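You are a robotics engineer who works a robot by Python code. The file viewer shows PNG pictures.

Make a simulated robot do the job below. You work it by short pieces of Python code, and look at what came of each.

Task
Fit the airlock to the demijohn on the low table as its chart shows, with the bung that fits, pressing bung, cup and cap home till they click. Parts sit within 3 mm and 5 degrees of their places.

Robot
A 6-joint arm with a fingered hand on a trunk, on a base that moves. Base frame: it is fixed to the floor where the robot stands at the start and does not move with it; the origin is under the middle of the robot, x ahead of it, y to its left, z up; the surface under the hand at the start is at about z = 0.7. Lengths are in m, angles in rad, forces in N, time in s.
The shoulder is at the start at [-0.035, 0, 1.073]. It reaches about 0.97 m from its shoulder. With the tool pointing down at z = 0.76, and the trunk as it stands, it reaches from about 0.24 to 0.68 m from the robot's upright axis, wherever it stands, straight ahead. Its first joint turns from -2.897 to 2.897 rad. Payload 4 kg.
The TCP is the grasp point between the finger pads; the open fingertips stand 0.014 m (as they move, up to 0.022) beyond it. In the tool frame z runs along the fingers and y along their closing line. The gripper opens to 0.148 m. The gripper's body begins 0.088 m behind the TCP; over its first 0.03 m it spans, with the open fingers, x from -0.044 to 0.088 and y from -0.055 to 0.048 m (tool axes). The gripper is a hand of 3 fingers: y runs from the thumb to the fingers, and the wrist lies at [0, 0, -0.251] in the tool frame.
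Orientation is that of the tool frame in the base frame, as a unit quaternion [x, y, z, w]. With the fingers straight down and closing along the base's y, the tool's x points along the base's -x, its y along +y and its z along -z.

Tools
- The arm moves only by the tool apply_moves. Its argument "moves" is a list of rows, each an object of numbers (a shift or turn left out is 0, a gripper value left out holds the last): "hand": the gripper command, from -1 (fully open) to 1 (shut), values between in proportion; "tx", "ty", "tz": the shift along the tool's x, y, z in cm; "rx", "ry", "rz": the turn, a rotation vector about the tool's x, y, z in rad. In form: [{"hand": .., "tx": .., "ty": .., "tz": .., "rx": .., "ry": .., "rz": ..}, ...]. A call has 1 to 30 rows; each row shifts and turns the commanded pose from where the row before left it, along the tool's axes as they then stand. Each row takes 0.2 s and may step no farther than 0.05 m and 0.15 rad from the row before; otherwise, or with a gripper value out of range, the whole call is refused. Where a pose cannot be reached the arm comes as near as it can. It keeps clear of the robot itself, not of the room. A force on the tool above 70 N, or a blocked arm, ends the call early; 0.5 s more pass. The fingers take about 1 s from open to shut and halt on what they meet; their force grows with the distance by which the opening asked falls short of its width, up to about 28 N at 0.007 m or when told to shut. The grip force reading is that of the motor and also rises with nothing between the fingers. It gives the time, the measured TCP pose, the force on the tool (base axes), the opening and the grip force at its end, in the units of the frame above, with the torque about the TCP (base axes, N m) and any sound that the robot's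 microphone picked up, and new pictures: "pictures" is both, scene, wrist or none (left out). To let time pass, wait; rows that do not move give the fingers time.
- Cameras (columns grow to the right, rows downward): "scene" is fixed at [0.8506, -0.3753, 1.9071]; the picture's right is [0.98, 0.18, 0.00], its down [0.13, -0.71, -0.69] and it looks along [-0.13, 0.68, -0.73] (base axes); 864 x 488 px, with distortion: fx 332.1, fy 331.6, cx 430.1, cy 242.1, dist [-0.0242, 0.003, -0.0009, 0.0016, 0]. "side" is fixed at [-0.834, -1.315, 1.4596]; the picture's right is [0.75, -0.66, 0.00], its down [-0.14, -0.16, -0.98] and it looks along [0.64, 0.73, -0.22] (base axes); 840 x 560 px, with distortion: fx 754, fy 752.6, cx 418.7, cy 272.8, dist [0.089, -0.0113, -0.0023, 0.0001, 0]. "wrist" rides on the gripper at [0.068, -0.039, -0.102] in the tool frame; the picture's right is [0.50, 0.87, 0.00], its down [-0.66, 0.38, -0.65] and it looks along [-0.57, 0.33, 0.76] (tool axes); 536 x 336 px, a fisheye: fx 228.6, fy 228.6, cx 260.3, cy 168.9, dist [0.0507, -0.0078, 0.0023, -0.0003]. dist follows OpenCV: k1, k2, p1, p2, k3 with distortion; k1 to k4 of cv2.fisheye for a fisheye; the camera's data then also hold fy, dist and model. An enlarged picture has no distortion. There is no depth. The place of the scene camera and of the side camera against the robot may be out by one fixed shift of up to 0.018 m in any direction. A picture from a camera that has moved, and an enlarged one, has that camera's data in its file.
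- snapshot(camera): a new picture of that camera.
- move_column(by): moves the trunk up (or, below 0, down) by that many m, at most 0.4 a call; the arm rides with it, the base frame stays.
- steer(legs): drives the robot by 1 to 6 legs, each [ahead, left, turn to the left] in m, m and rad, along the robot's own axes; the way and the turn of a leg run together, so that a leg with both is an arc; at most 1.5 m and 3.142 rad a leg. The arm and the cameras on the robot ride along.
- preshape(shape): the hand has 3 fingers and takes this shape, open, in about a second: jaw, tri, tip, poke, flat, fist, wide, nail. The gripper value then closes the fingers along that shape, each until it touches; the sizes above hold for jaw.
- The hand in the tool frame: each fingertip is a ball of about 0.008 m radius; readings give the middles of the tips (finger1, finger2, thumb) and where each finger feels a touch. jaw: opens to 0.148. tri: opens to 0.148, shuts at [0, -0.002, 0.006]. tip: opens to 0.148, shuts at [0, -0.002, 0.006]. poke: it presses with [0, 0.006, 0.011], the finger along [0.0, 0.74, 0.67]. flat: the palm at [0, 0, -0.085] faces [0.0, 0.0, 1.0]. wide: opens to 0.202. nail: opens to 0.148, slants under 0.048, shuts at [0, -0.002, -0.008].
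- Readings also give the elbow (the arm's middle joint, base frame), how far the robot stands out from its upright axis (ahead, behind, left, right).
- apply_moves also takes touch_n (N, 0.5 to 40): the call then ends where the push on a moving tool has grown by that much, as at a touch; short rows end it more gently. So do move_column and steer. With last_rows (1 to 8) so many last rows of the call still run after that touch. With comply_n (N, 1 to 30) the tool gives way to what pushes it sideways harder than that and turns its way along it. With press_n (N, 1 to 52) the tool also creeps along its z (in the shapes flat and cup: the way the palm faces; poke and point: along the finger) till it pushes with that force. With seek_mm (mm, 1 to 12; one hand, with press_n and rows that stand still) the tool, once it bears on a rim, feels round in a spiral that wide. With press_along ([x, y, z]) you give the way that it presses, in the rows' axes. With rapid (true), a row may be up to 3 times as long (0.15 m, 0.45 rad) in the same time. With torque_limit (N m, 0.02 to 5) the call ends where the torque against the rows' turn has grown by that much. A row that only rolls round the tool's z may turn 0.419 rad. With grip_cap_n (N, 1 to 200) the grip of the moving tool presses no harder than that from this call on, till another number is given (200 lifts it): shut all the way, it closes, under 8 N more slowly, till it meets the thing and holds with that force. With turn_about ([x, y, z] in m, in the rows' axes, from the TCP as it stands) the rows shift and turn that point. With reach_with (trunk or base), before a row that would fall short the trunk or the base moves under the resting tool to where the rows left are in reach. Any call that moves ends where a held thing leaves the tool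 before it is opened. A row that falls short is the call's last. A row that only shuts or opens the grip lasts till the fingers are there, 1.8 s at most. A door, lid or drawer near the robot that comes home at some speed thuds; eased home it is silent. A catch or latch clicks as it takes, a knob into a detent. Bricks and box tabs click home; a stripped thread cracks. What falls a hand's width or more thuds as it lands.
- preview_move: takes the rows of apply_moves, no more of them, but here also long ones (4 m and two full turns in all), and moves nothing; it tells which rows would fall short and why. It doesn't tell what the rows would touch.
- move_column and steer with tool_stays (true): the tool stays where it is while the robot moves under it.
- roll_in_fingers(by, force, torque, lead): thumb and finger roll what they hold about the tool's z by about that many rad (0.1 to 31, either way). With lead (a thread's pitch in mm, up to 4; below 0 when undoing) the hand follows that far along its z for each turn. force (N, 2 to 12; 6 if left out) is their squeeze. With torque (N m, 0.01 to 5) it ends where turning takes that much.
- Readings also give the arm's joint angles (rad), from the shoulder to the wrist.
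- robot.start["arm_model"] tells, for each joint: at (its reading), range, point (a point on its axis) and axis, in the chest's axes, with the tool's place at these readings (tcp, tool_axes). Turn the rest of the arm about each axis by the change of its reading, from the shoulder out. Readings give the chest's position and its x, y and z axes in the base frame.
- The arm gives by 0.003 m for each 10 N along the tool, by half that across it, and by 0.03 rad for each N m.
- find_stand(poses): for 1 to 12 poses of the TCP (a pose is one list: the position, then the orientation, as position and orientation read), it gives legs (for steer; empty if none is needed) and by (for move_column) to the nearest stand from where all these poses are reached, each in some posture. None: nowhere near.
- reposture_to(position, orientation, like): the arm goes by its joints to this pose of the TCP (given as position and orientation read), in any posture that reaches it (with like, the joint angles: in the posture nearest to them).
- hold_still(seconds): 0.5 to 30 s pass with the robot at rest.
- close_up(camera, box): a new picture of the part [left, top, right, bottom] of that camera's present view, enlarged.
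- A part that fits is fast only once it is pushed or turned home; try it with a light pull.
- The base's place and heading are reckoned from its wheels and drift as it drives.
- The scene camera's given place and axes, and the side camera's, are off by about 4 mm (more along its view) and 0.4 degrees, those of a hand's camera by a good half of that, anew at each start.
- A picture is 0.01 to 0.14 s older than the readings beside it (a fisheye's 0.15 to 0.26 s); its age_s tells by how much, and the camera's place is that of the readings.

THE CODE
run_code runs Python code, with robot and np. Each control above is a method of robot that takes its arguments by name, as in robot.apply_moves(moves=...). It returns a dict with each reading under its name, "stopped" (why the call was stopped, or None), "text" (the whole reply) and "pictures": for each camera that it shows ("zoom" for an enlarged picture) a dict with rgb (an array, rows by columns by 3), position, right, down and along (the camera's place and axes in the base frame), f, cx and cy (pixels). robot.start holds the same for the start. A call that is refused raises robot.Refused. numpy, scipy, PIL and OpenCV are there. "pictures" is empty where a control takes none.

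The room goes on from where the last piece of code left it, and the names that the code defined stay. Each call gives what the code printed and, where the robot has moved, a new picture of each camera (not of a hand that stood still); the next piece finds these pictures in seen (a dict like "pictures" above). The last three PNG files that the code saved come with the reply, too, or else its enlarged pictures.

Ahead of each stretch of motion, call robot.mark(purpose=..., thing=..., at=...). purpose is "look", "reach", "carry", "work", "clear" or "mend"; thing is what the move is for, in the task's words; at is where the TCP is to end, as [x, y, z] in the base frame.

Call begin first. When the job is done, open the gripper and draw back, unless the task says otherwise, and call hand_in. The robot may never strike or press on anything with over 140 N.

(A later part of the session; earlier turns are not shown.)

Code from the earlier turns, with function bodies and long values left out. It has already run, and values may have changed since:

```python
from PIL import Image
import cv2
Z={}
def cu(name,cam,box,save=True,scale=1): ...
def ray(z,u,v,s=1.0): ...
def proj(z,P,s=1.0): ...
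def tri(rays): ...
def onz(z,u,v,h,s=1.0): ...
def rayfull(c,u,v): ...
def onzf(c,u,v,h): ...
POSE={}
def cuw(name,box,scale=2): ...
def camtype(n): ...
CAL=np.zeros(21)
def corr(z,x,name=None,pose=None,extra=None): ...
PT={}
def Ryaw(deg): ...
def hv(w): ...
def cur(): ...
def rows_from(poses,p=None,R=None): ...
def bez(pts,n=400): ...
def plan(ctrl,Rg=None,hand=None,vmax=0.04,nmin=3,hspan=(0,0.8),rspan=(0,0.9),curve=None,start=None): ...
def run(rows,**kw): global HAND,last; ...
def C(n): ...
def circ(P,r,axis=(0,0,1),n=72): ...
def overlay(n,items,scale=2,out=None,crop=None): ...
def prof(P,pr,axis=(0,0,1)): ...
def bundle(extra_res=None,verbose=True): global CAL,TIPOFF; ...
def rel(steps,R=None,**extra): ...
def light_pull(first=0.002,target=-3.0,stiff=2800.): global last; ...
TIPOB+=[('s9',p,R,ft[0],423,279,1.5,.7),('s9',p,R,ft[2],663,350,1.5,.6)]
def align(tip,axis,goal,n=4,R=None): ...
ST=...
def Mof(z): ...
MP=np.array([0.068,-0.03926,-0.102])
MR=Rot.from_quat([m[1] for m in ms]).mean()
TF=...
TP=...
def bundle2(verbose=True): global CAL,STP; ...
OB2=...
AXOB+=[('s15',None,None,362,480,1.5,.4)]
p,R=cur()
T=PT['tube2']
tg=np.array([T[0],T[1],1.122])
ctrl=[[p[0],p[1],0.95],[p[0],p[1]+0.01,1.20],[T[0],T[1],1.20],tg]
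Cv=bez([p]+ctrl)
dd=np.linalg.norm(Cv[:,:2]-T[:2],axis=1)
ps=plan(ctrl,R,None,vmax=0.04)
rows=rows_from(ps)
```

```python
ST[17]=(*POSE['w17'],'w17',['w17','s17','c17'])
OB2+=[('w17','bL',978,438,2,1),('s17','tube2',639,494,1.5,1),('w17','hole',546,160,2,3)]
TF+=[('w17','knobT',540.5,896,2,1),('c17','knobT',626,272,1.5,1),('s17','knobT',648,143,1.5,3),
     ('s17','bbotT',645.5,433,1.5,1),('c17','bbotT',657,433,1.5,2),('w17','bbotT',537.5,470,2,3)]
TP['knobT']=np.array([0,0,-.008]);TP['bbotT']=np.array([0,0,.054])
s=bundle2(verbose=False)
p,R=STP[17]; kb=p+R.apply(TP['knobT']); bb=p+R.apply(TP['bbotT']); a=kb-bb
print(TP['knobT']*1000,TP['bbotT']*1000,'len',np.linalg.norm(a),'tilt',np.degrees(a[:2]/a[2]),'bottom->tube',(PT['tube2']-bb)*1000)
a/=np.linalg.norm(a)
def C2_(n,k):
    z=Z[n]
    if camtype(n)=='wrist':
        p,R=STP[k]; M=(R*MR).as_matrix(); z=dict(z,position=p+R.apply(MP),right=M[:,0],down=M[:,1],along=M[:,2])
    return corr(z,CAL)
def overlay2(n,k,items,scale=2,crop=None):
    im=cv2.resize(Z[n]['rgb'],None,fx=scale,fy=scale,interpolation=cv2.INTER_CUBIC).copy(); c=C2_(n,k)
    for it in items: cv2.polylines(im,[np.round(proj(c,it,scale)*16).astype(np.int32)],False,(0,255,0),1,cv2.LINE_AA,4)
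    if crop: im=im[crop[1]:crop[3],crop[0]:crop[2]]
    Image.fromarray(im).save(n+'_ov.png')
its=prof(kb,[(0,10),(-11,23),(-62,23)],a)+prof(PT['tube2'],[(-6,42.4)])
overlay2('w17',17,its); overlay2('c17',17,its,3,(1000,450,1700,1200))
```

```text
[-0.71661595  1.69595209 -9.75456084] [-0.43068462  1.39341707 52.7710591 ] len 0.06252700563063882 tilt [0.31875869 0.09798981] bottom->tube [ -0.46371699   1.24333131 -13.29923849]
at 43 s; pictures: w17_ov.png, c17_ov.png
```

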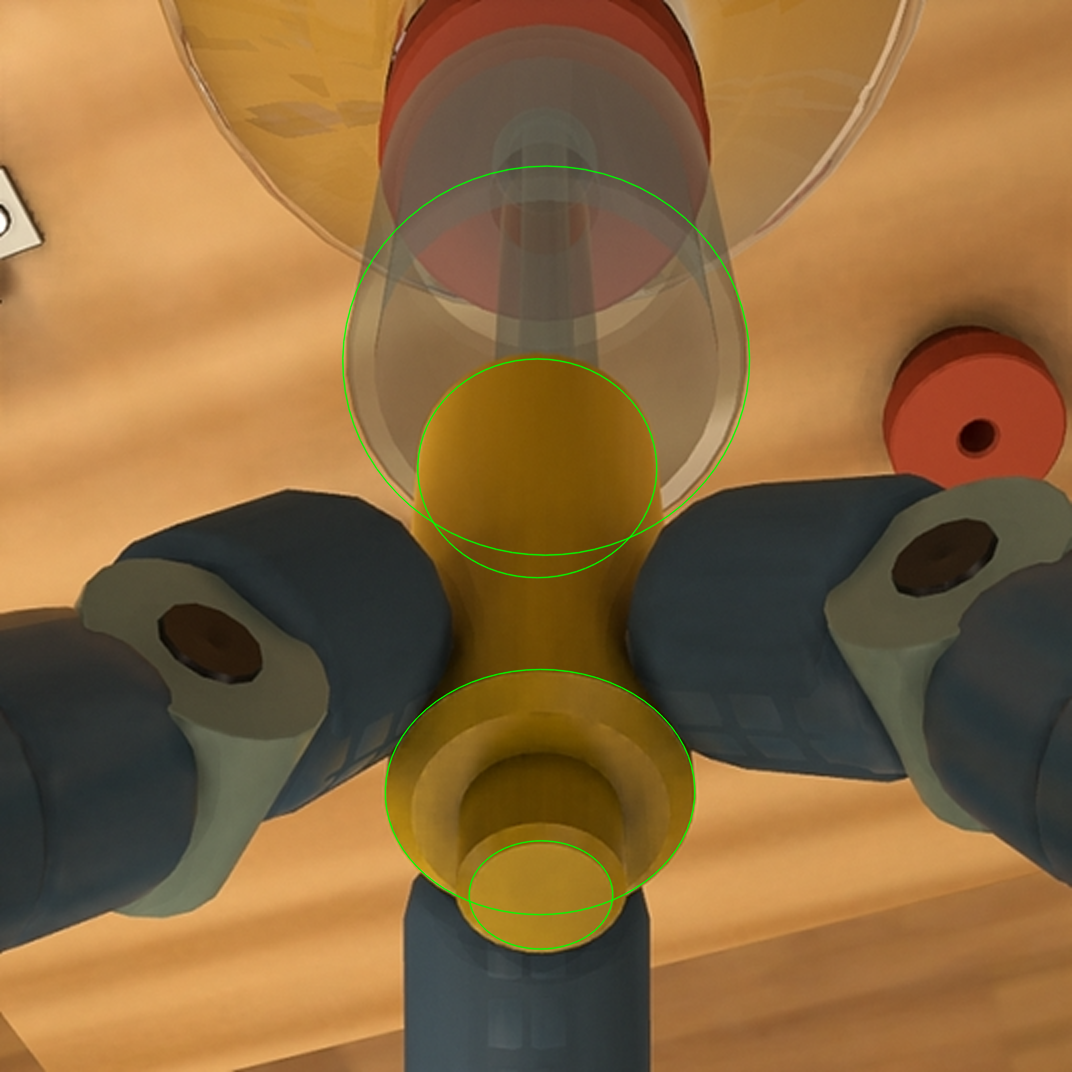

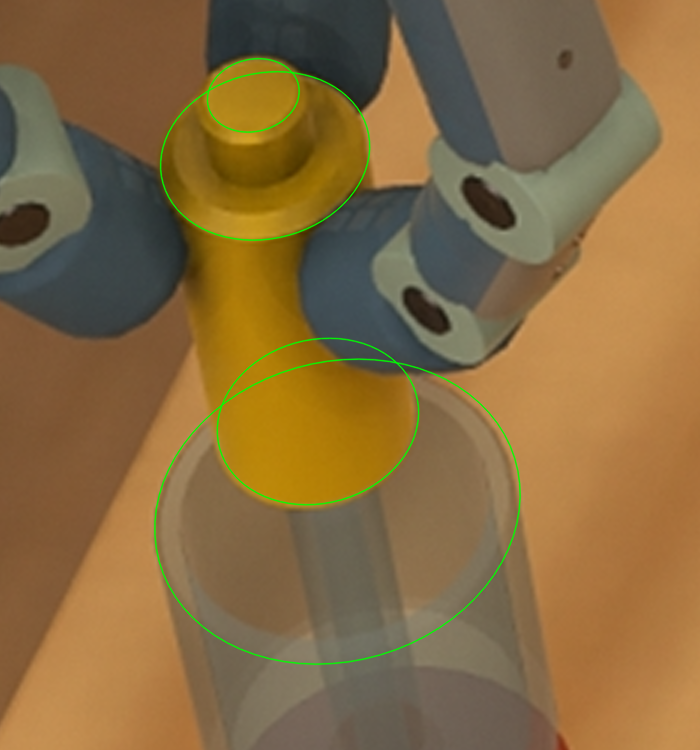

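```python
RC=cur()[1]
steps=[[-.0003,.0007,-.002],[-.0002,.0006,-.004]]+[[0,0,-.005]]*9+[[0,0,-.0025],[0,0,-.001]]
run(rel(steps,R=RC),touch_n=3)
cu('s18','side',[405,232,495,297],scale=1.5)
cu('c18','scene',[335,270,415,325],scale=1.5)
```

```text
clock: 46.2
position: [0.5901, 0.1659, 1.0693]
orientation: [0.46, 0.888, -0.001, 0.001]
force: [0.4, -0.3, 0.5]
moment: [0.01, 0.02, 0.0]
grip_width: 0.018
gripper_force: 7.5
shape: jaw
fingertips: [[0.0143, 0.0092, 0.0047], [-0.0141, 0.0092, 0.006], [0.0006, -0.0157, 0.0064]]
touch: [[0.0103, 0.0048, 0.0049], [-0.01, 0.0059, 0.0056], [-0.0011, -0.0097, 0.0056]]
joint angles: [-0.241, 0.077, 0.0, 1.758, -0.047, 1.143, -0.358]
elbow: [0.2708, 0.0869, 1.4288]
joints allow a turn about the tool's z of: [3.316, -2.618]
trunk travel left (down, up): [-0.225, 0.092]
robot x, y, heading: [0.1785, 0.0728, 0.005]
stands out: [0.47, 0.302, 0.347, 0.26]
chest position: [0.1152, 0.0705, 1.0782]
chest axes: [[0.9857, -0.002, -0.1686], [0.0021, 1.0, 0.0], [0.1686, -0.0003, 0.9857]]
tilt/yaw deg [ -0.12  -0.12 -54.77]
s18 8.67 times; it has an f, cx and cy of its own 6534.6 149.0 354.1 (564, 840, 3)
c18 8.75 times; it has an f, cx and cy of its own 2906.7 916.5 -244.4 (486, 864, 3)
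at 46 s; pictures: scene, wrist, side, s18.png, c18.png
```

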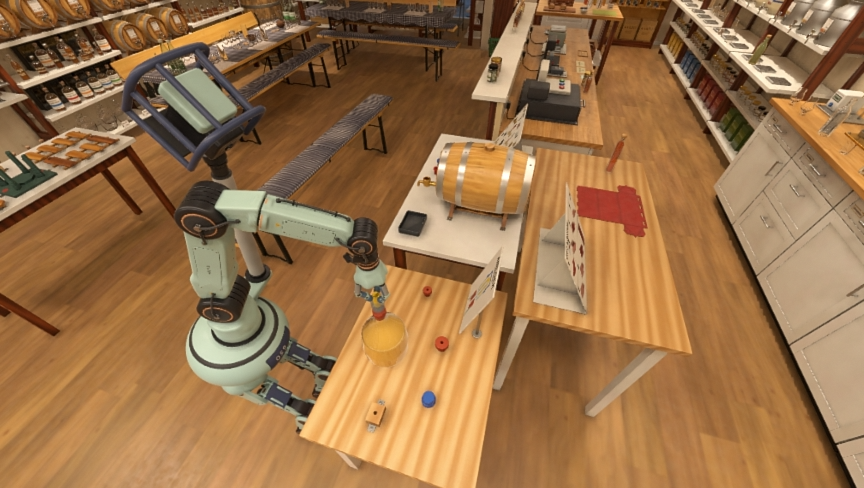

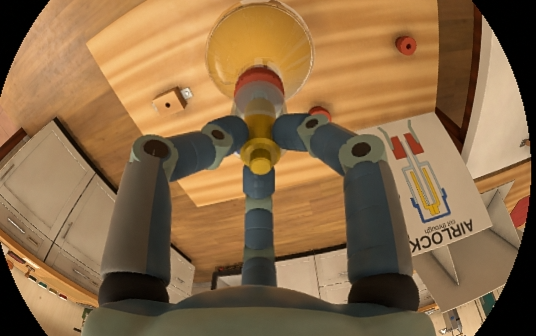

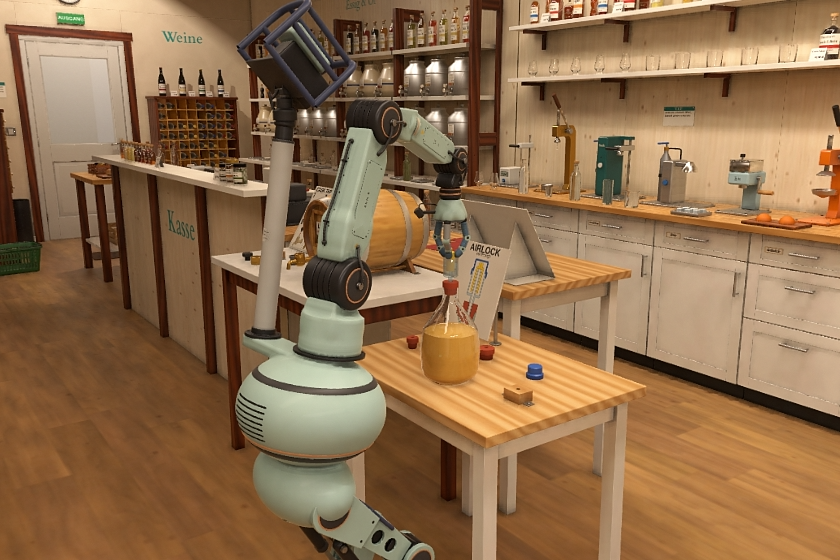

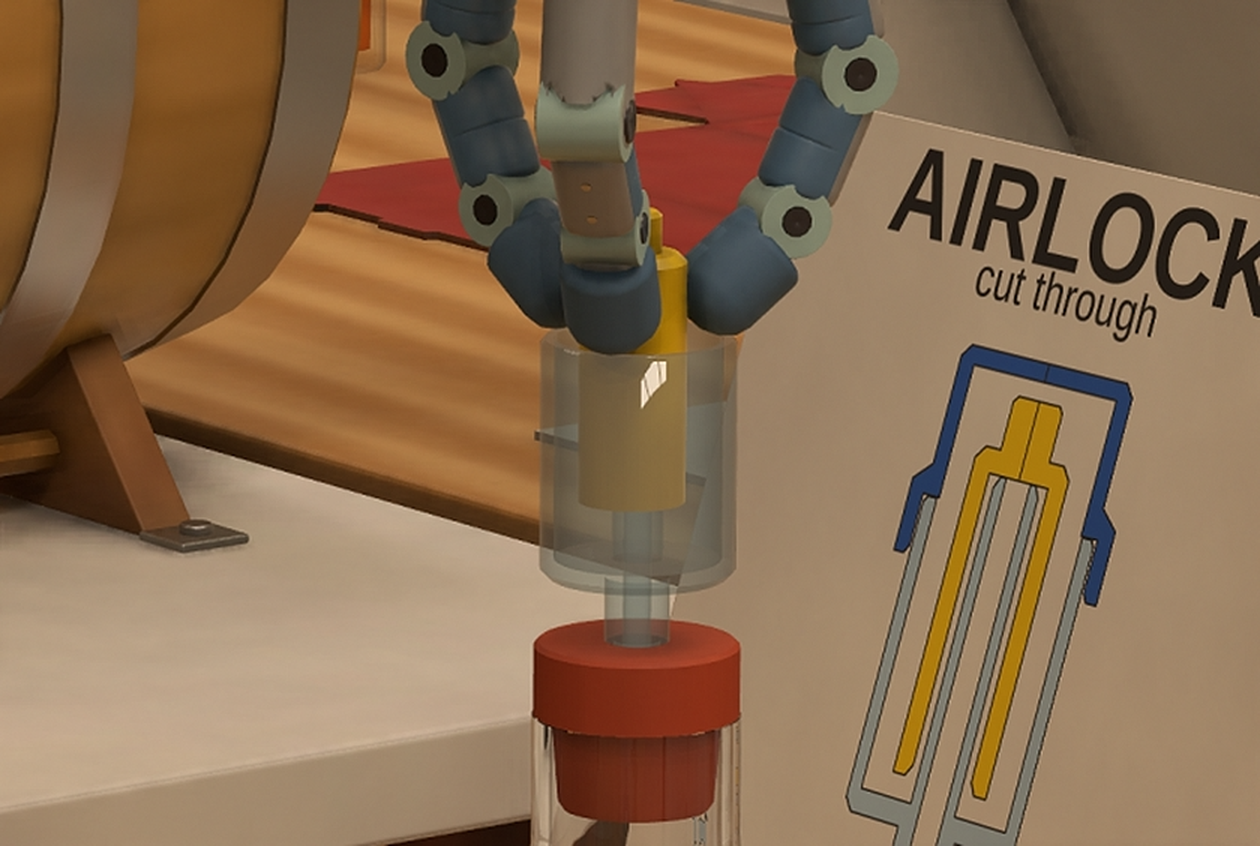

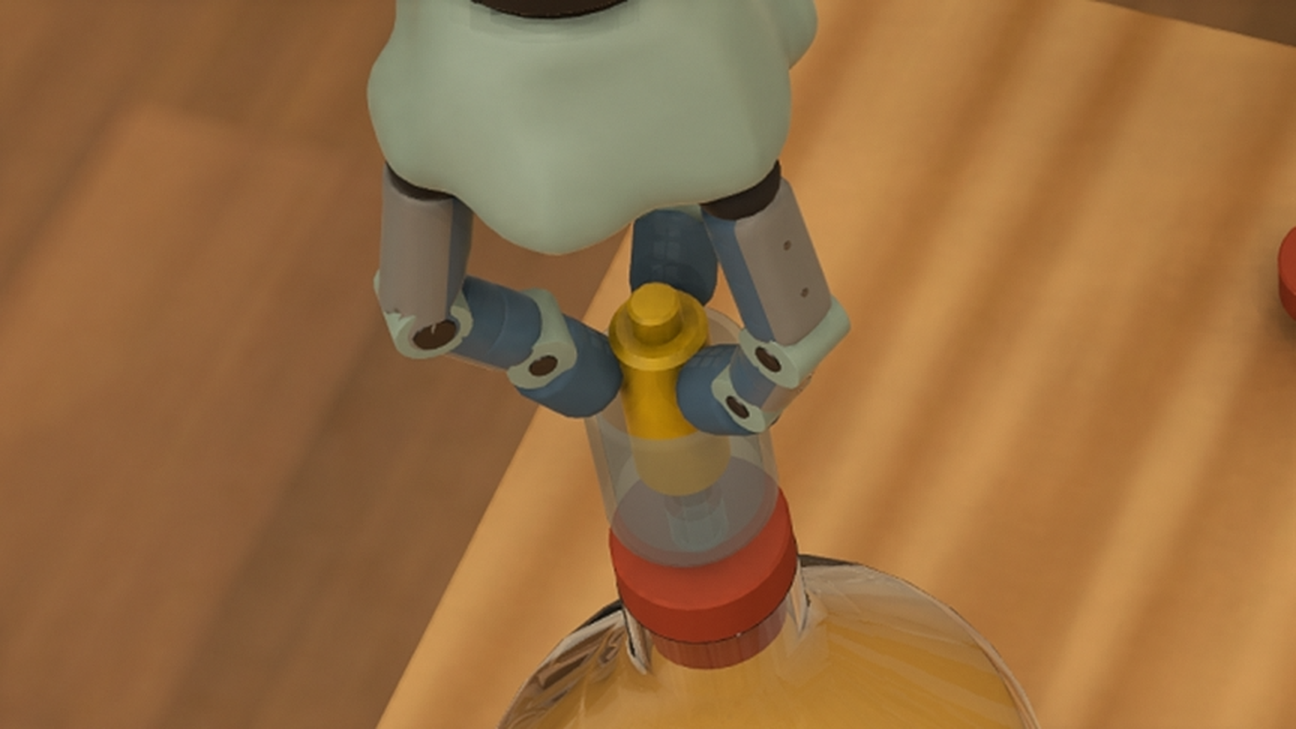

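```python
p,R=cur(); Kp=PT['cap']; T=PT['tube2']
robot.mark(purpose='clear',thing='yellow bell (float)',at=[p[0],p[1],1.11])
last=robot.apply_moves(moves=[dict(hand=hv(0.036))]); HAND=hv(0.036); print(last['text'])
cu('s19','side',[405,232,495,297],scale=1.5)
tg=np.array([Kp[0],Kp[1],0.775])
p1=p+[0,0,0.015]
C2=bez([p1,[p[0],p[1],1.15],[p[0]+0.06,p[1]-0.06,1.16],[tg[0],tg[1],1.12],[tg[0],tg[1],0.93],tg])
Cv=np.vstack([np.linspace(p,p1,20)[:-1],C2]); dd=np.linalg.norm(Cv[:,:2]-T[:2],axis=1)
for i in range(0,420,25): print(Cv[i].round(3),dd[i].round(3))
```

```text
clock: 47.2
position: [0.5901, 0.166, 1.0693]
orientation: [0.46, 0.888, -0.001, 0.001]
force: [-0.4, -0.2, 0.0]
mean force: [0.06, 0.28, 0.09]
moment: [-0.02, 0.0, 0.03]
grip_width: 0.0355
gripper_force: 0.0
shape: jaw
fingertips: [[0.0212, 0.0124, 0.0058], [-0.0224, 0.0127, 0.006], [-0.0003, -0.0258, 0.0059]]
joint angles: [-0.241, 0.077, 0.0, 1.758, -0.047, 1.143, -0.358]
elbow: [0.2708, 0.0869, 1.4288]
joints allow a turn about the tool's z of: [3.316, -2.618]
trunk travel left (down, up): [-0.225, 0.092]
robot x, y, heading: [0.1785, 0.0728, 0.005]
stands out: [0.475, 0.302, 0.347, 0.26]
chest position: [0.1152, 0.0705, 1.0782]
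chest axes: [[0.9857, -0.002, -0.1686], [0.0021, 1.0, 0.0], [0.1686, -0.0003, 0.9857]]
s19 8.67 times; it has an f, cx and cy of its own 6534.6 149.0 354.1 (564, 840, 3)
[0.59  0.166 1.069] 0.002
[0.59  0.166 1.089] 0.002
[0.594 0.162 1.106] 0.004
[0.602 0.155 1.119] 0.015
[0.614 0.144 1.128] 0.031
[0.63  0.131 1.131] 0.052
[0.648 0.115 1.129] 0.076
[0.669 0.099 1.122] 0.102
[0.689 0.082 1.109] 0.128
[0.71  0.066 1.09 ] 0.154
[0.729 0.052 1.065] 0.178
[0.745 0.039 1.034] 0.199
[0.759 0.029 0.997] 0.216
[0.769 0.021 0.955] 0.229
[0.776 0.016 0.909] 0.238
[0.78  0.013 0.86 ] 0.242
[0.781 0.012 0.811] 0.244
at 47 s; pictures: scene, wrist, side, s19.png
```

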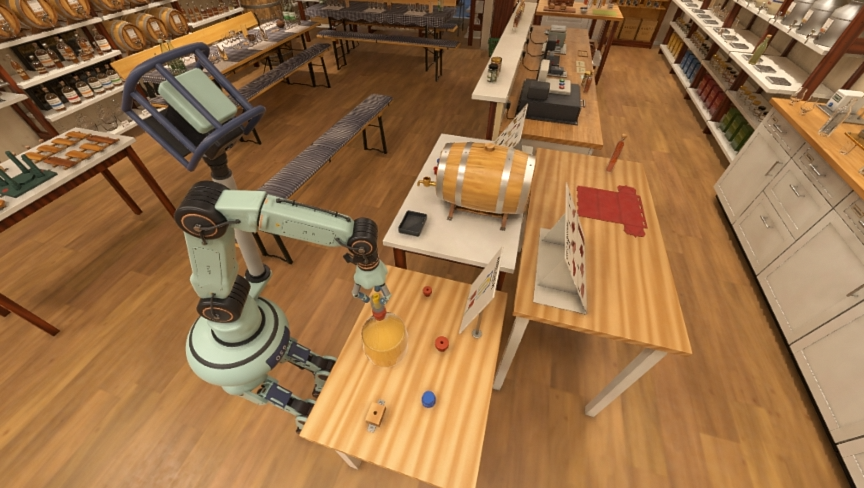

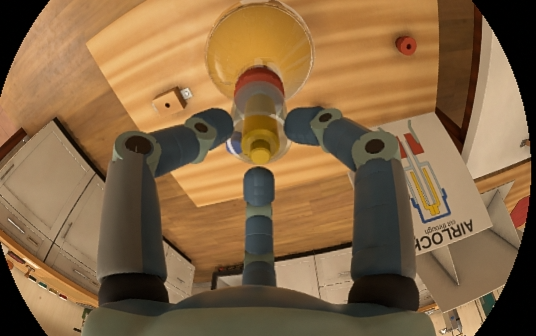

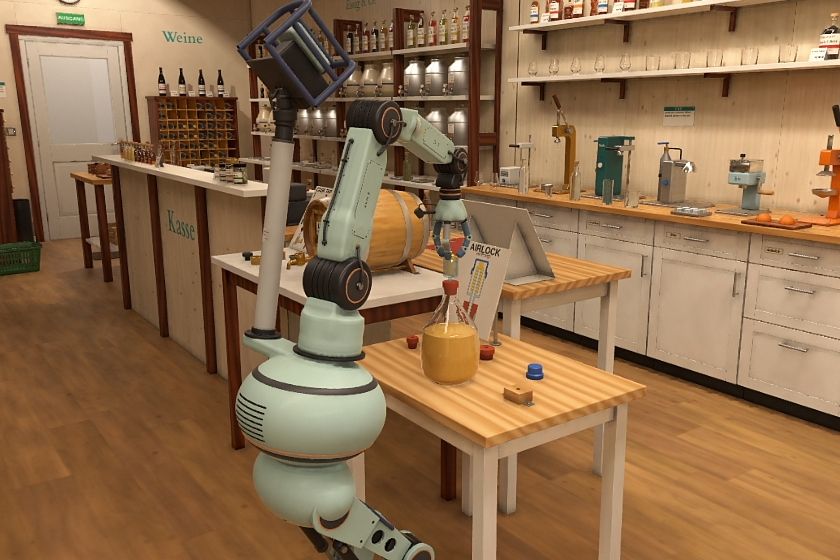

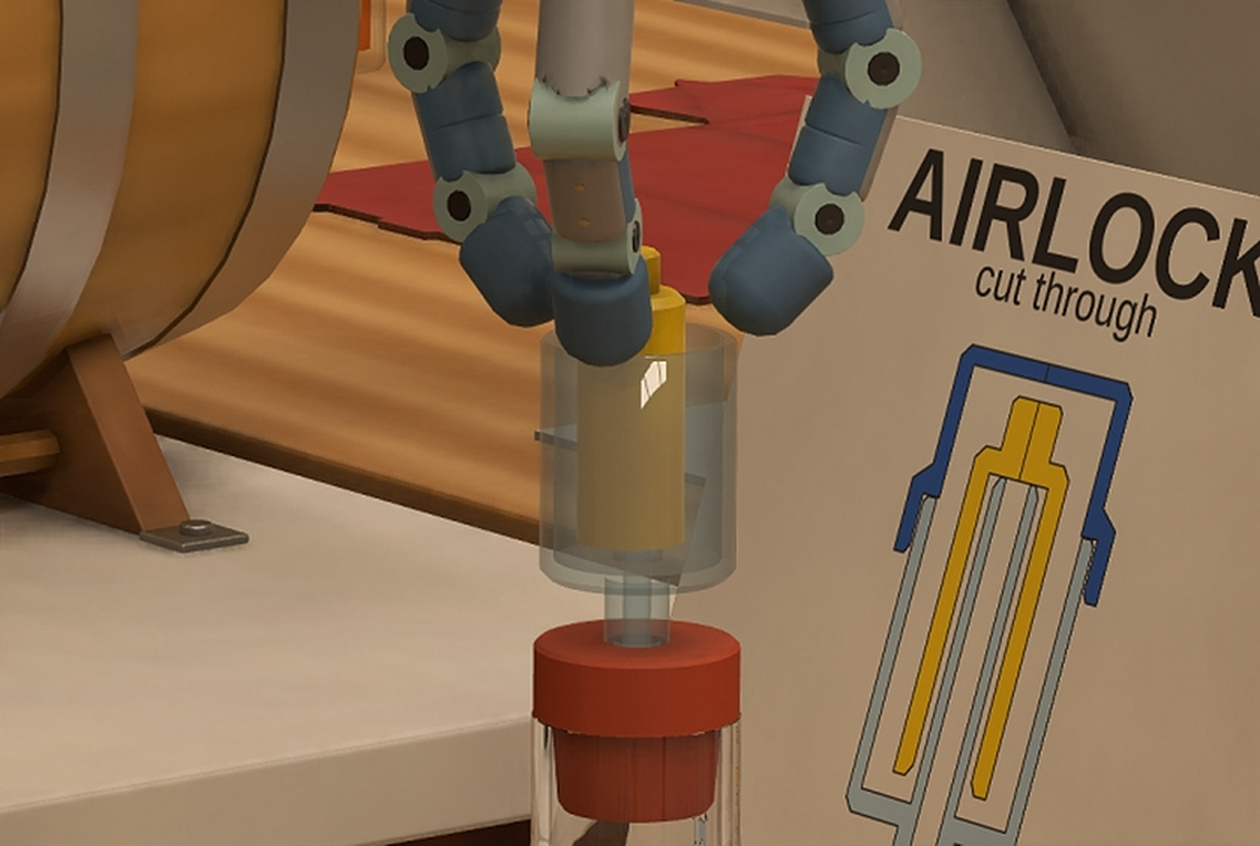

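```python
ps=plan(None,cur()[1],hv(0.072),vmax=0.042,curve=Cv,hspan=(0.1,0.7))
rows=rows_from(ps); print(len(rows),robot.preview_move(moves=rows)['text'])
robot.mark(purpose='reach',thing='cap',at=[Kp[0],Kp[1],0.728])
run(rows); print('target',tg)
cuw('w20',[215,60,305,150])
cu('s20','side',[485,305,590,395],scale=1.5)
cu('c20n','scene',[335,275,415,330],scale=1.5)
cu('s20n','side',[405,232,495,297],save=False)
```

```text
17 every row is in reach
fingertips at the last pose, as now bent (base frame): [[0.779, 0.039, 0.767], [0.804, 0.003, 0.767], [0.759, -0.002, 0.767]]
clock: 51.1
position: [0.7803, 0.0139, 0.7721]
orientation: [0.46, 0.888, -0.001, 0.001]
force: [0.0, 0.0, 0.1]
moment: [-0.01, 0.0, 0.01]
grip_width: 0.0709
gripper_force: 0.1
shape: jaw
fingertips: [[0.0375, 0.0221, 0.0057], [-0.0381, 0.022, 0.0061], [0.0003, -0.0433, 0.0058]]
joint angles: [0.086, 0.915, 0.0, 1.18, 0.016, 0.878, -0.71]
elbow: [0.4925, 0.0435, 1.2163]
joints allow a turn about the tool's z of: [3.665, -2.269]
trunk travel left (down, up): [-0.225, 0.092]
robot x, y, heading: [0.1785, 0.0728, 0.005]
stands out: [0.675, 0.302, 0.347, 0.26]
chest position: [0.1152, 0.0705, 1.0782]
chest axes: [[0.9857, -0.002, -0.1686], [0.0021, 1.0, 0.0], [0.1686, -0.0004, 0.9857]]
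tilt/yaw deg [ -0.12  -0.12 -54.77]
target [0.78127249 0.0120464  0.775     ]
w20 5.41 times; it has an f, cx and cy of its own 1237.2 269.5 638.4 (536, 536, 3)
{'position': array([0.7095, 0.047 , 0.875 ]), 'right': array([ 0.4199,  0.9075, -0.0021]), 'down': array([ 0.6856, -0.3157,  0.656 ]), 'along': array([ 0.5947, -0.277 , -0.7548]), 'f': 1237.2, 'cx': 269.5, 'cy': 638.4, 'age_s': 0.175}
s20 6.27 times; it has an f, cx and cy of its own 4727.2 -322.1 -201.9 (564, 840, 3)
c20n 8.75 times; it has an f, cx and cy of its own 2906.7 916.8 -288.8 (486, 864, 3)
s20n 8.67 times; it has an f, cx and cy of its own 6534.6 149.0 354.1 (564, 840, 3)
at 51 s; pictures: scene, wrist, side, w20.png, s20.png, c20n.png
```

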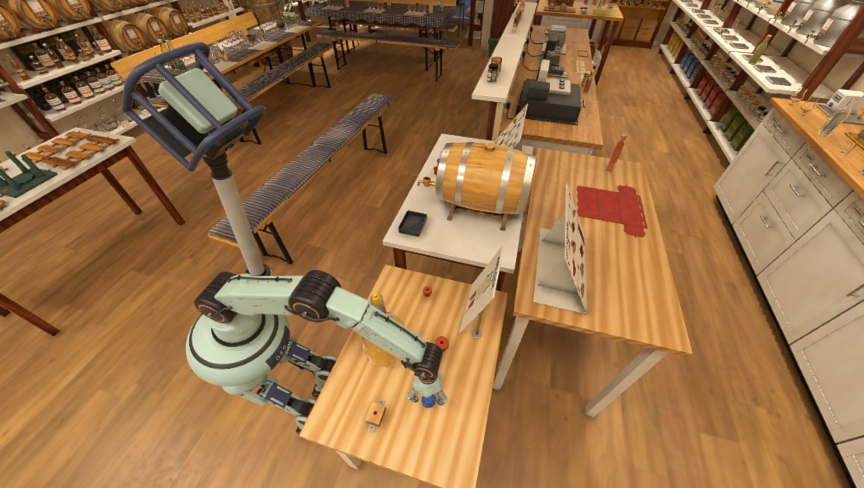

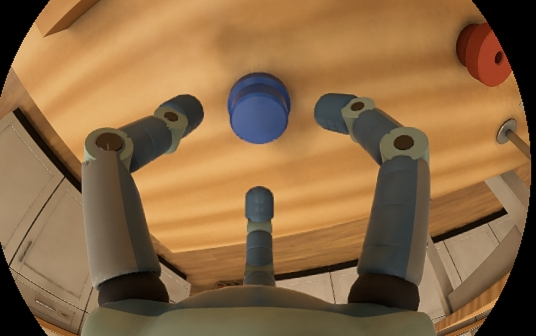

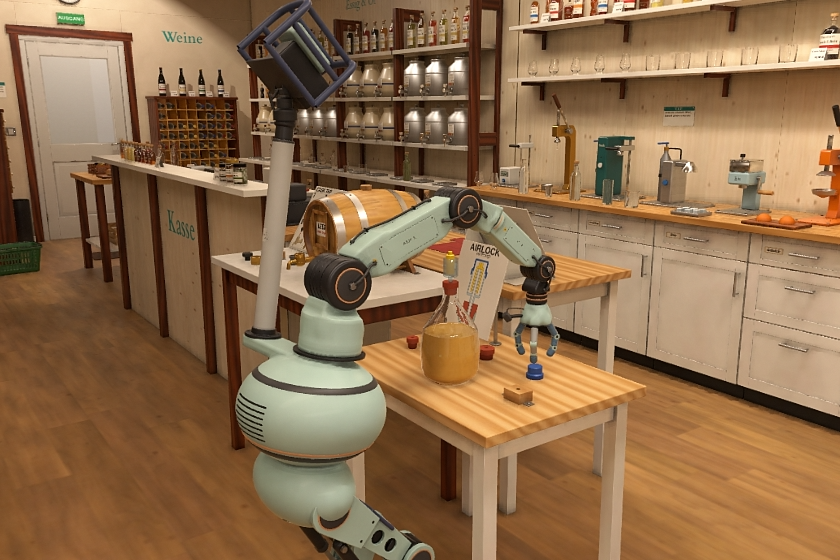

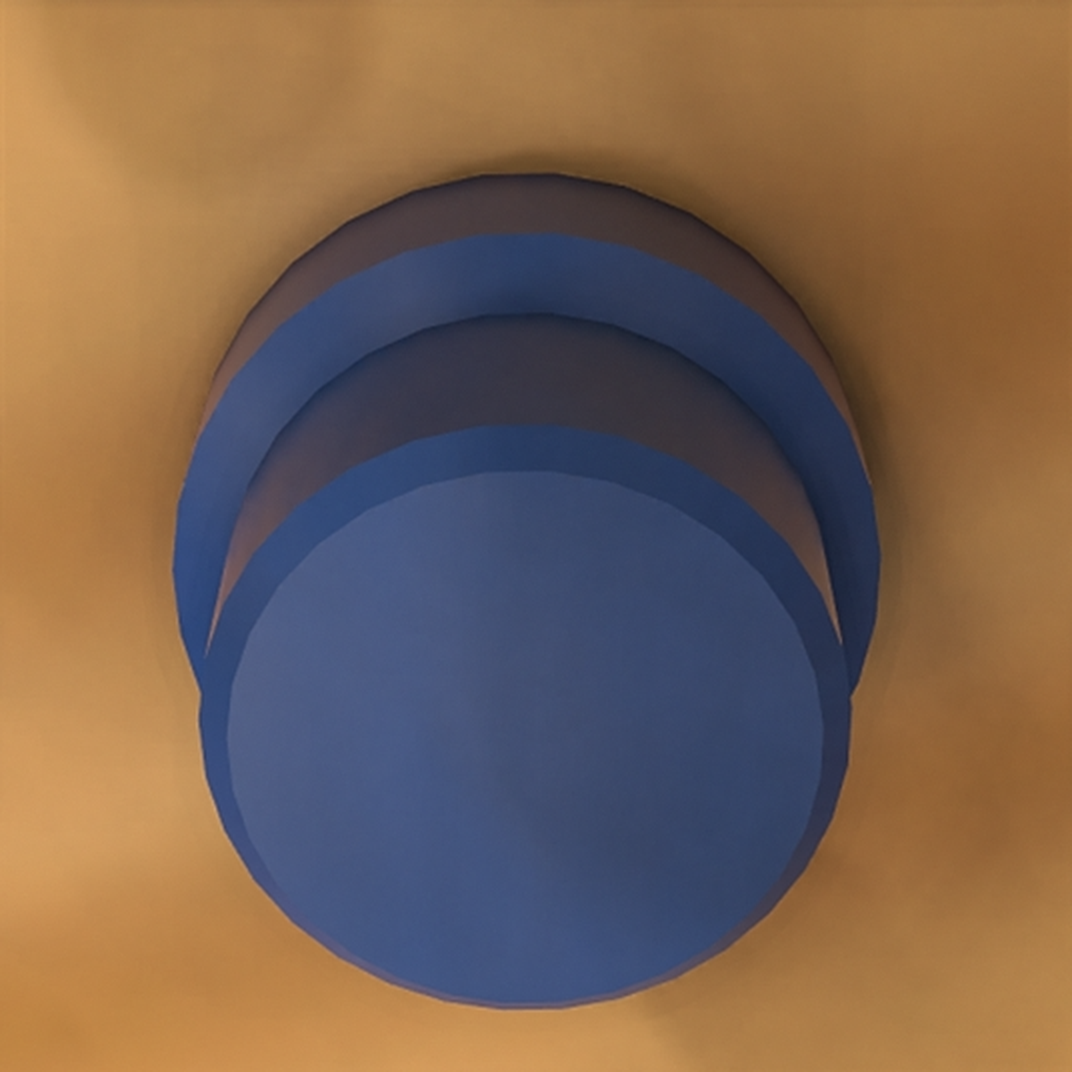

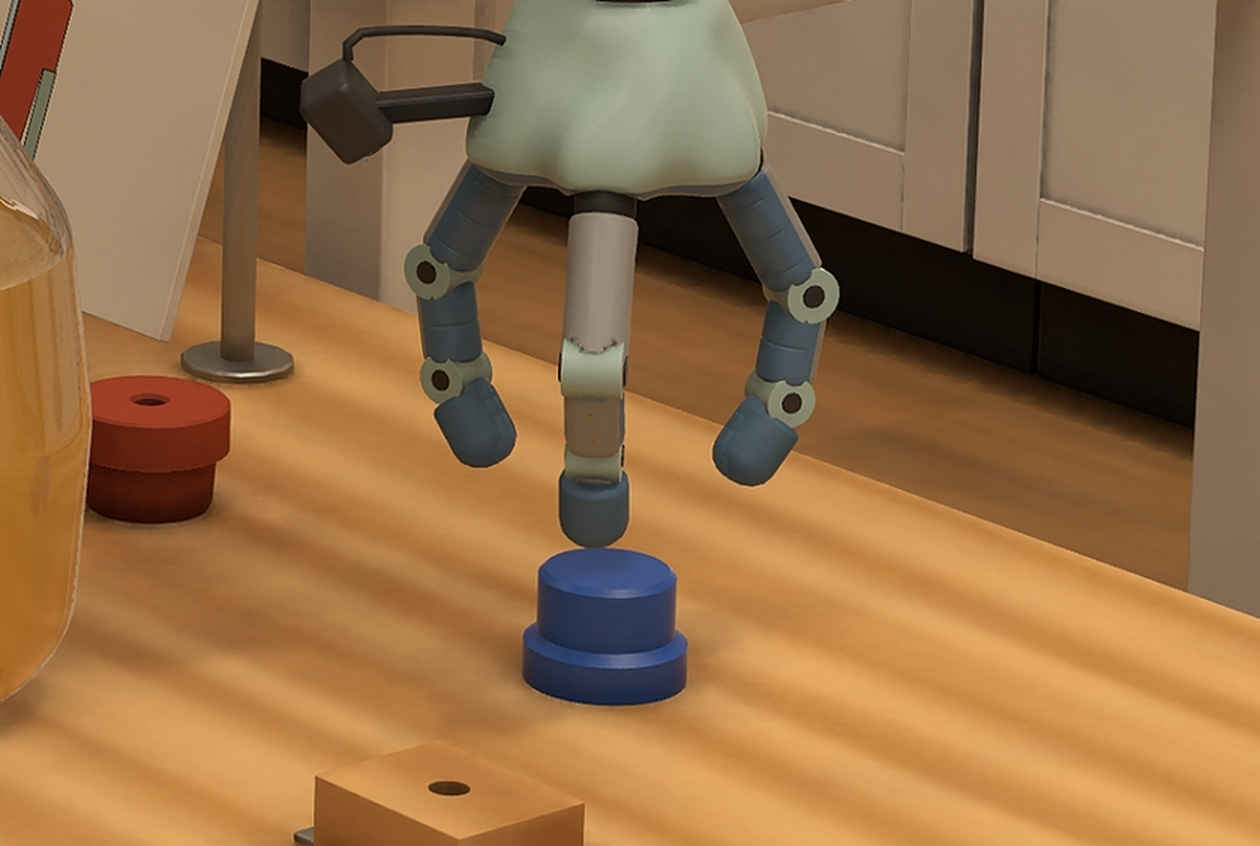

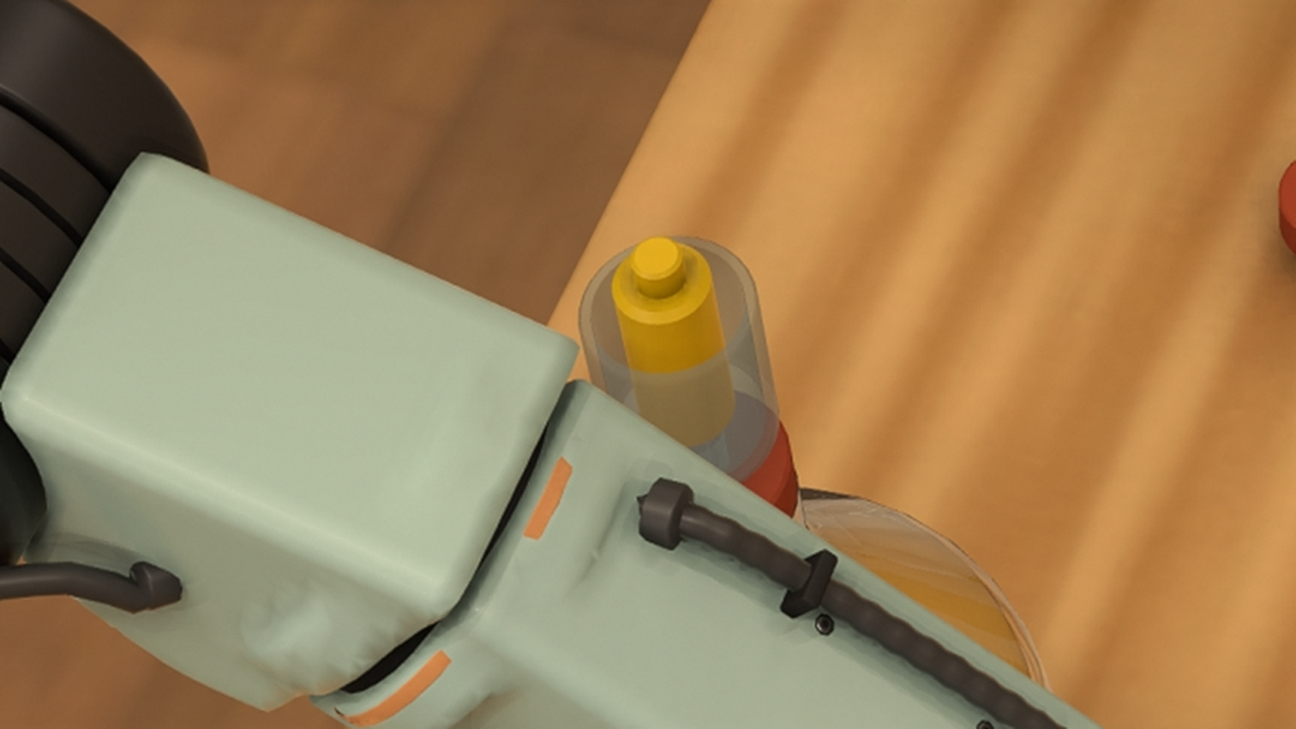

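```python
ST[20]=(*POSE['w20'],'w20',['w20','s20'])
def fitc(c,pts,h,s):
    P=np.array([onz(c,u,v,h,s)[:2] for u,v in pts]); A=np.c_[2*P,np.ones(len(P))]; x=np.linalg.lstsq(A,(P**2).sum(1),rcond=None)[0]
    return np.array([x[0],x[1],h]),2*np.sqrt(x[2]+x[0]**2+x[1]**2)
c=C('w20'); Pc,dia=fitc(c,[(227,738),(823,738),(525,470),(525,1004)],0.7324,2); uv=proj(c,Pc,2); print(Pc,dia,uv)
OB2+=[('w20','cap',uv[0],uv[1],2,1.5),('s20','cap',608,568,1.5,1)]
p,R=cur(); ft=np.array(last['fingertips'])
TIPOB+=[('s20',p,R,ft[2],594,513,1.5,.6),('s20',p,R,ft[0],483,434,1.5,.7),('s20',p,R,ft[1],747,452,1.5,.7)]
s=bundle2(verbose=False); p,R=STP[20]; print('tcp',p,'cap',PT['cap'],'cap-tcp',(PT['cap']-p)*1000)
Image.fromarray(Z['s20n']['rgb']).resize((1260,846),Image.LANCZOS).save('s20n.png')
P,e=tri([ray(C('c20n'),657,257,1.5),ray(C('s20n'),634,249,1.5)]); print('knob - tube top',(P-PT['tube2'])*1000,e)
```

```text
[0.78310885 0.01291444 0.7324    ] 0.03849191286915657 [524.92045507 758.37246953]
tcp [0.78020116 0.01324829 0.77259515] cap [0.78185722 0.01251769 0.73232923] cap-tcp [  1.6560626   -0.73060041 -40.26592732]
knob - tube top [-0.63612601  0.5638124  13.5137488 ] [np.float64(0.1), np.float64(0.1)]
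at 51 s; pictures: s20n.png
```

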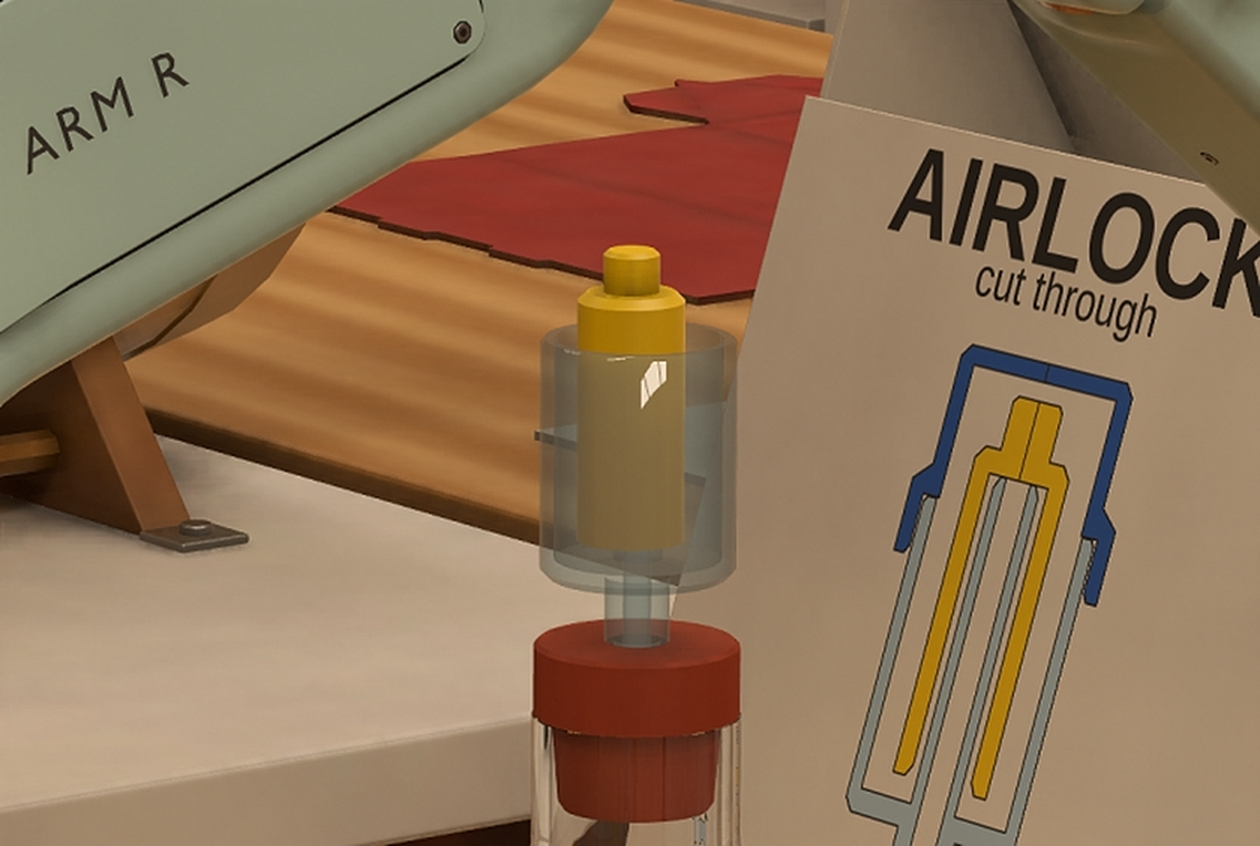

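```python
p,R=cur(); tg=p+np.array([0.0016,-0.0007,-0.0448])
ps=plan([[tg[0],tg[1],p[2]-0.015],tg],None,hv(0.058),vmax=0.016,hspan=(0,1))
rows=rows_from(ps)+[dict(hand=1.0)]
run(rows,grip_cap_n=200); print('target',tg)
cu('s21','side',[485,315,590,395],scale=1.5)
```

```text
clock: 53.8
position: [0.7821, 0.0128, 0.7287]
orientation: [0.46, 0.888, -0.001, 0.001]
force: [-0.2, -0.8, -0.1]
moment: [-0.01, 0.02, 0.0]
grip_width: 0.0366
gripper_force: 19.7
shape: jaw
fingertips: [[0.023, 0.0133, 0.0058], [-0.0206, 0.0134, 0.0053], [-0.0001, -0.0235, 0.0051]]
touch: [[0.0188, 0.0108, 0.0053], [-0.0175, 0.0107, 0.0066], [-0.0002, -0.0199, 0.0045]]
joint angles: [0.087, 1.0, 0.0, 1.143, 0.016, 0.829, -0.712]
elbow: [0.5069, 0.0388, 1.1836]
joints allow a turn about the tool's z of: [3.665, -2.269]
trunk travel left (down, up): [-0.225, 0.092]
robot x, y, heading: [0.1785, 0.0728, 0.005]
stands out: [0.666, 0.302, 0.347, 0.26]
chest position: [0.1152, 0.0705, 1.0782]
chest axes: [[0.9857, -0.002, -0.1686], [0.0021, 1.0, 0.0], [0.1686, -0.0003, 0.9857]]
tilt/yaw deg [ -0.12  -0.12 -54.77]
target [0.7819 0.0132 0.7273]
s21 7.05 times; it has an f, cx and cy of its own 5316.4 -414.5 -297.4 (564, 840, 3)
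at 54 s; pictures: scene, wrist, side, s21.png
```

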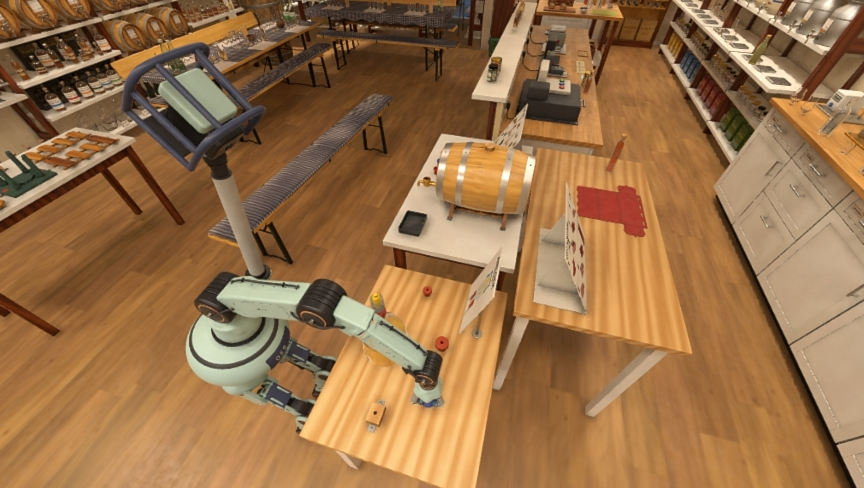

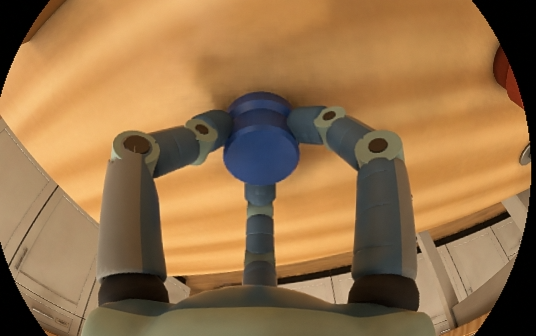

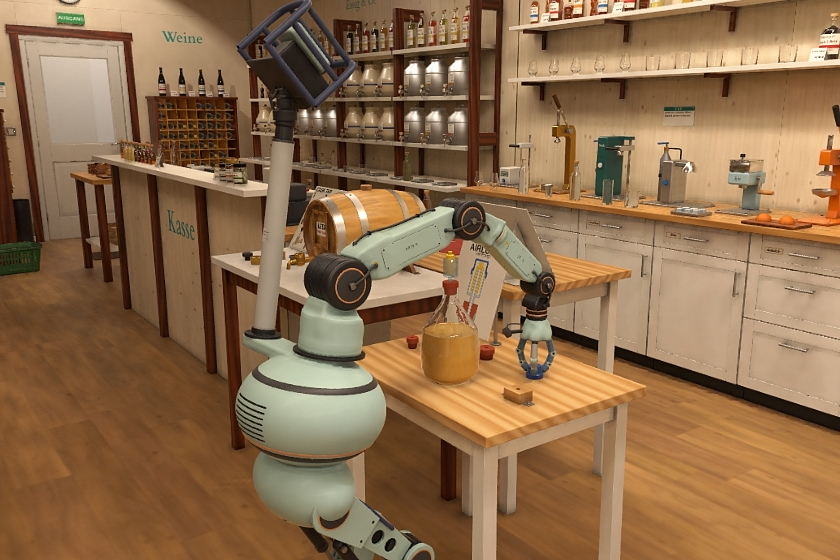

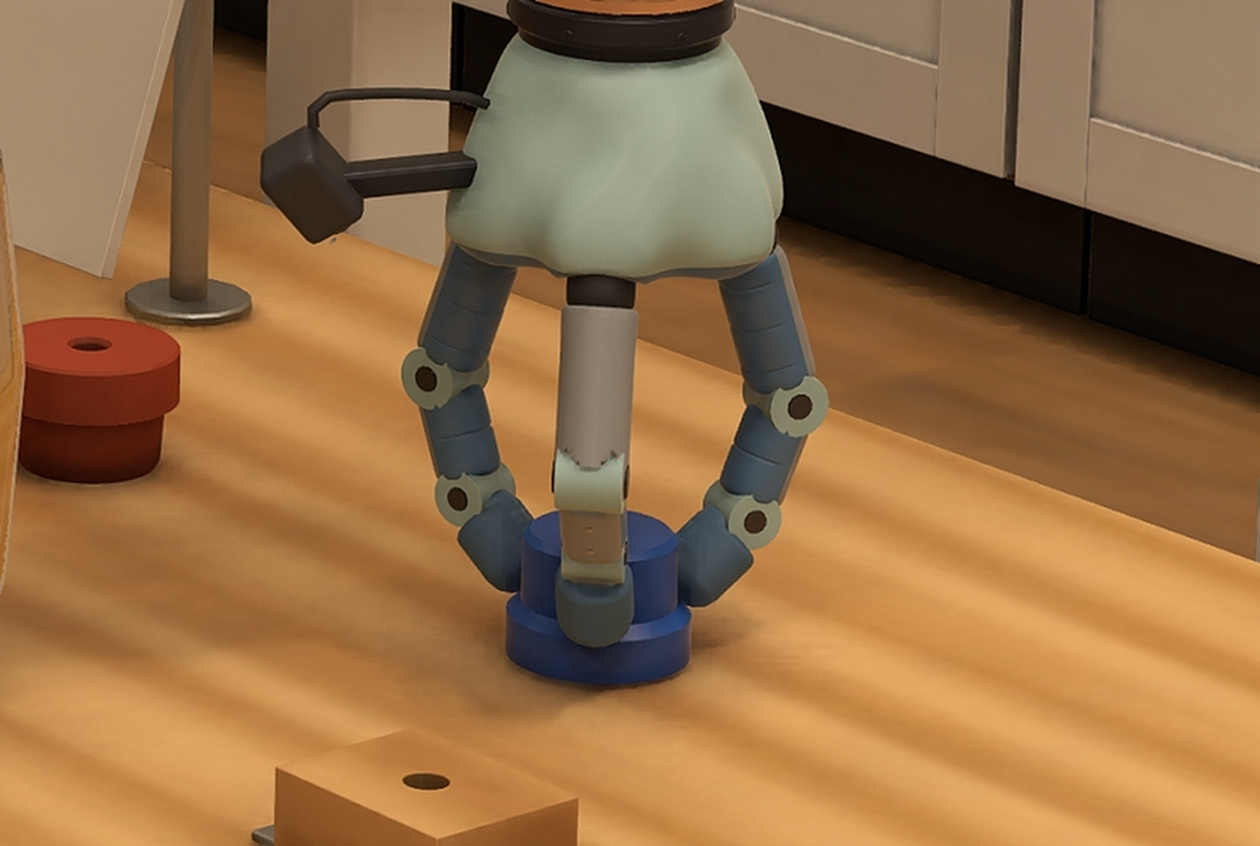

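```python
p,R=cur(); T=PT['tube2']
tg=np.array([T[0],T[1],1.107])
ctrl=[[p[0],p[1],0.95],[p[0]-0.01,p[1]+0.01,1.19],[T[0],T[1],1.19],tg]
Cv=bez([p]+ctrl); dd=np.linalg.norm(Cv[:,:2]-T[:2],axis=1)
for i in range(0,400,30): print(Cv[i].round(3),dd[i].round(3))
ps=plan(ctrl,R,None,vmax=0.042)
rows=rows_from(ps); print(len(rows),robot.preview_move(moves=rows)['text'])
robot.mark(purpose='carry',thing='cap',at=[T[0],T[1],1.071])
run(rows); print('target',tg)
cuw('w22',[195,50,325,195])
cu('s22','side',[405,222,495,287],scale=1.5)
cu('c22','scene',[335,265,415,320],scale=1.5)
```

```text
[0.782 0.013 0.729] 0.244
[0.782 0.013 0.795] 0.243
[0.779 0.016 0.861] 0.24
[0.773 0.02  0.923] 0.232
[0.763 0.028 0.98 ] 0.22
[0.75  0.04  1.031] 0.202
[0.732 0.054 1.073] 0.18
[0.711 0.071 1.107] 0.153
[0.688 0.09  1.131] 0.123
[0.663 0.109 1.146] 0.091
[0.639 0.129 1.151] 0.06
[0.618 0.146 1.147] 0.033
[0.601 0.159 1.134] 0.012
[0.593 0.166 1.114] 0.001
18 every row is in reach
fingertips at the last pose, as now bent (base frame): [[0.591, 0.192, 1.102], [0.616, 0.156, 1.102], [0.574, 0.152, 1.102]]
clock: 57.8
position: [0.5939, 0.1651, 1.1059]
orientation: [0.461, 0.888, 0.0, -0.002]
force: [0.3, 0.4, 0.2]
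moment: [-0.01, -0.01, 0.0]
grip_width: 0.0373
gripper_force: 28.2
shape: jaw
fingertips: [[0.0222, 0.0129, 0.0048], [-0.0209, 0.0117, 0.0048], [-0.0001, -0.0235, 0.0051]]
touch: [[0.0186, 0.0113, 0.0053], [-0.0167, 0.0105, 0.0057], [-0.0001, -0.0191, 0.0049]]
joint angles: [-0.236, 0.058, 0.0, 1.667, -0.04, 1.255, -0.37]
elbow: [0.2642, 0.0856, 1.4317]
joints allow a turn about the tool's z of: [3.316, -2.618]
trunk travel left (down, up): [-0.225, 0.092]
robot x, y, heading: [0.1785, 0.0728, 0.005]
stands out: [0.478, 0.302, 0.347, 0.26]
chest position: [0.1152, 0.0706, 1.0782]
chest axes: [[0.9857, -0.002, -0.1686], [0.0021, 1.0, 0.0], [0.1686, -0.0003, 0.9857]]
tilt/yaw deg [  0.     0.24 -54.87]
target [0.59214686 0.166283   1.107     ]
w22 3.37 times; it has an f, cx and cy of its own 769.6 268.9 445.4 (536, 536, 3)
{'position': array([0.5231, 0.1976, 1.2089]), 'right': array([0.4213, 0.9069, 0.0016]), 'down': array([ 0.6869, -0.3203,  0.6524]), 'along': array([ 0.5922, -0.2737, -0.7579]), 'f': 769.6, 'cx': 268.9, 'cy': 445.4, 'age_s': 0.185}
s22 8.67 times; it has an f, cx and cy of its own 6534.6 149.0 440.5 (564, 840, 3)
c22 8.77 times; it has an f, cx and cy of its own 2911.2 917.2 -201.1 (486, 864, 3)
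at 58 s; pictures: scene, wrist, side, w22.png, s22.png, c22.png
```

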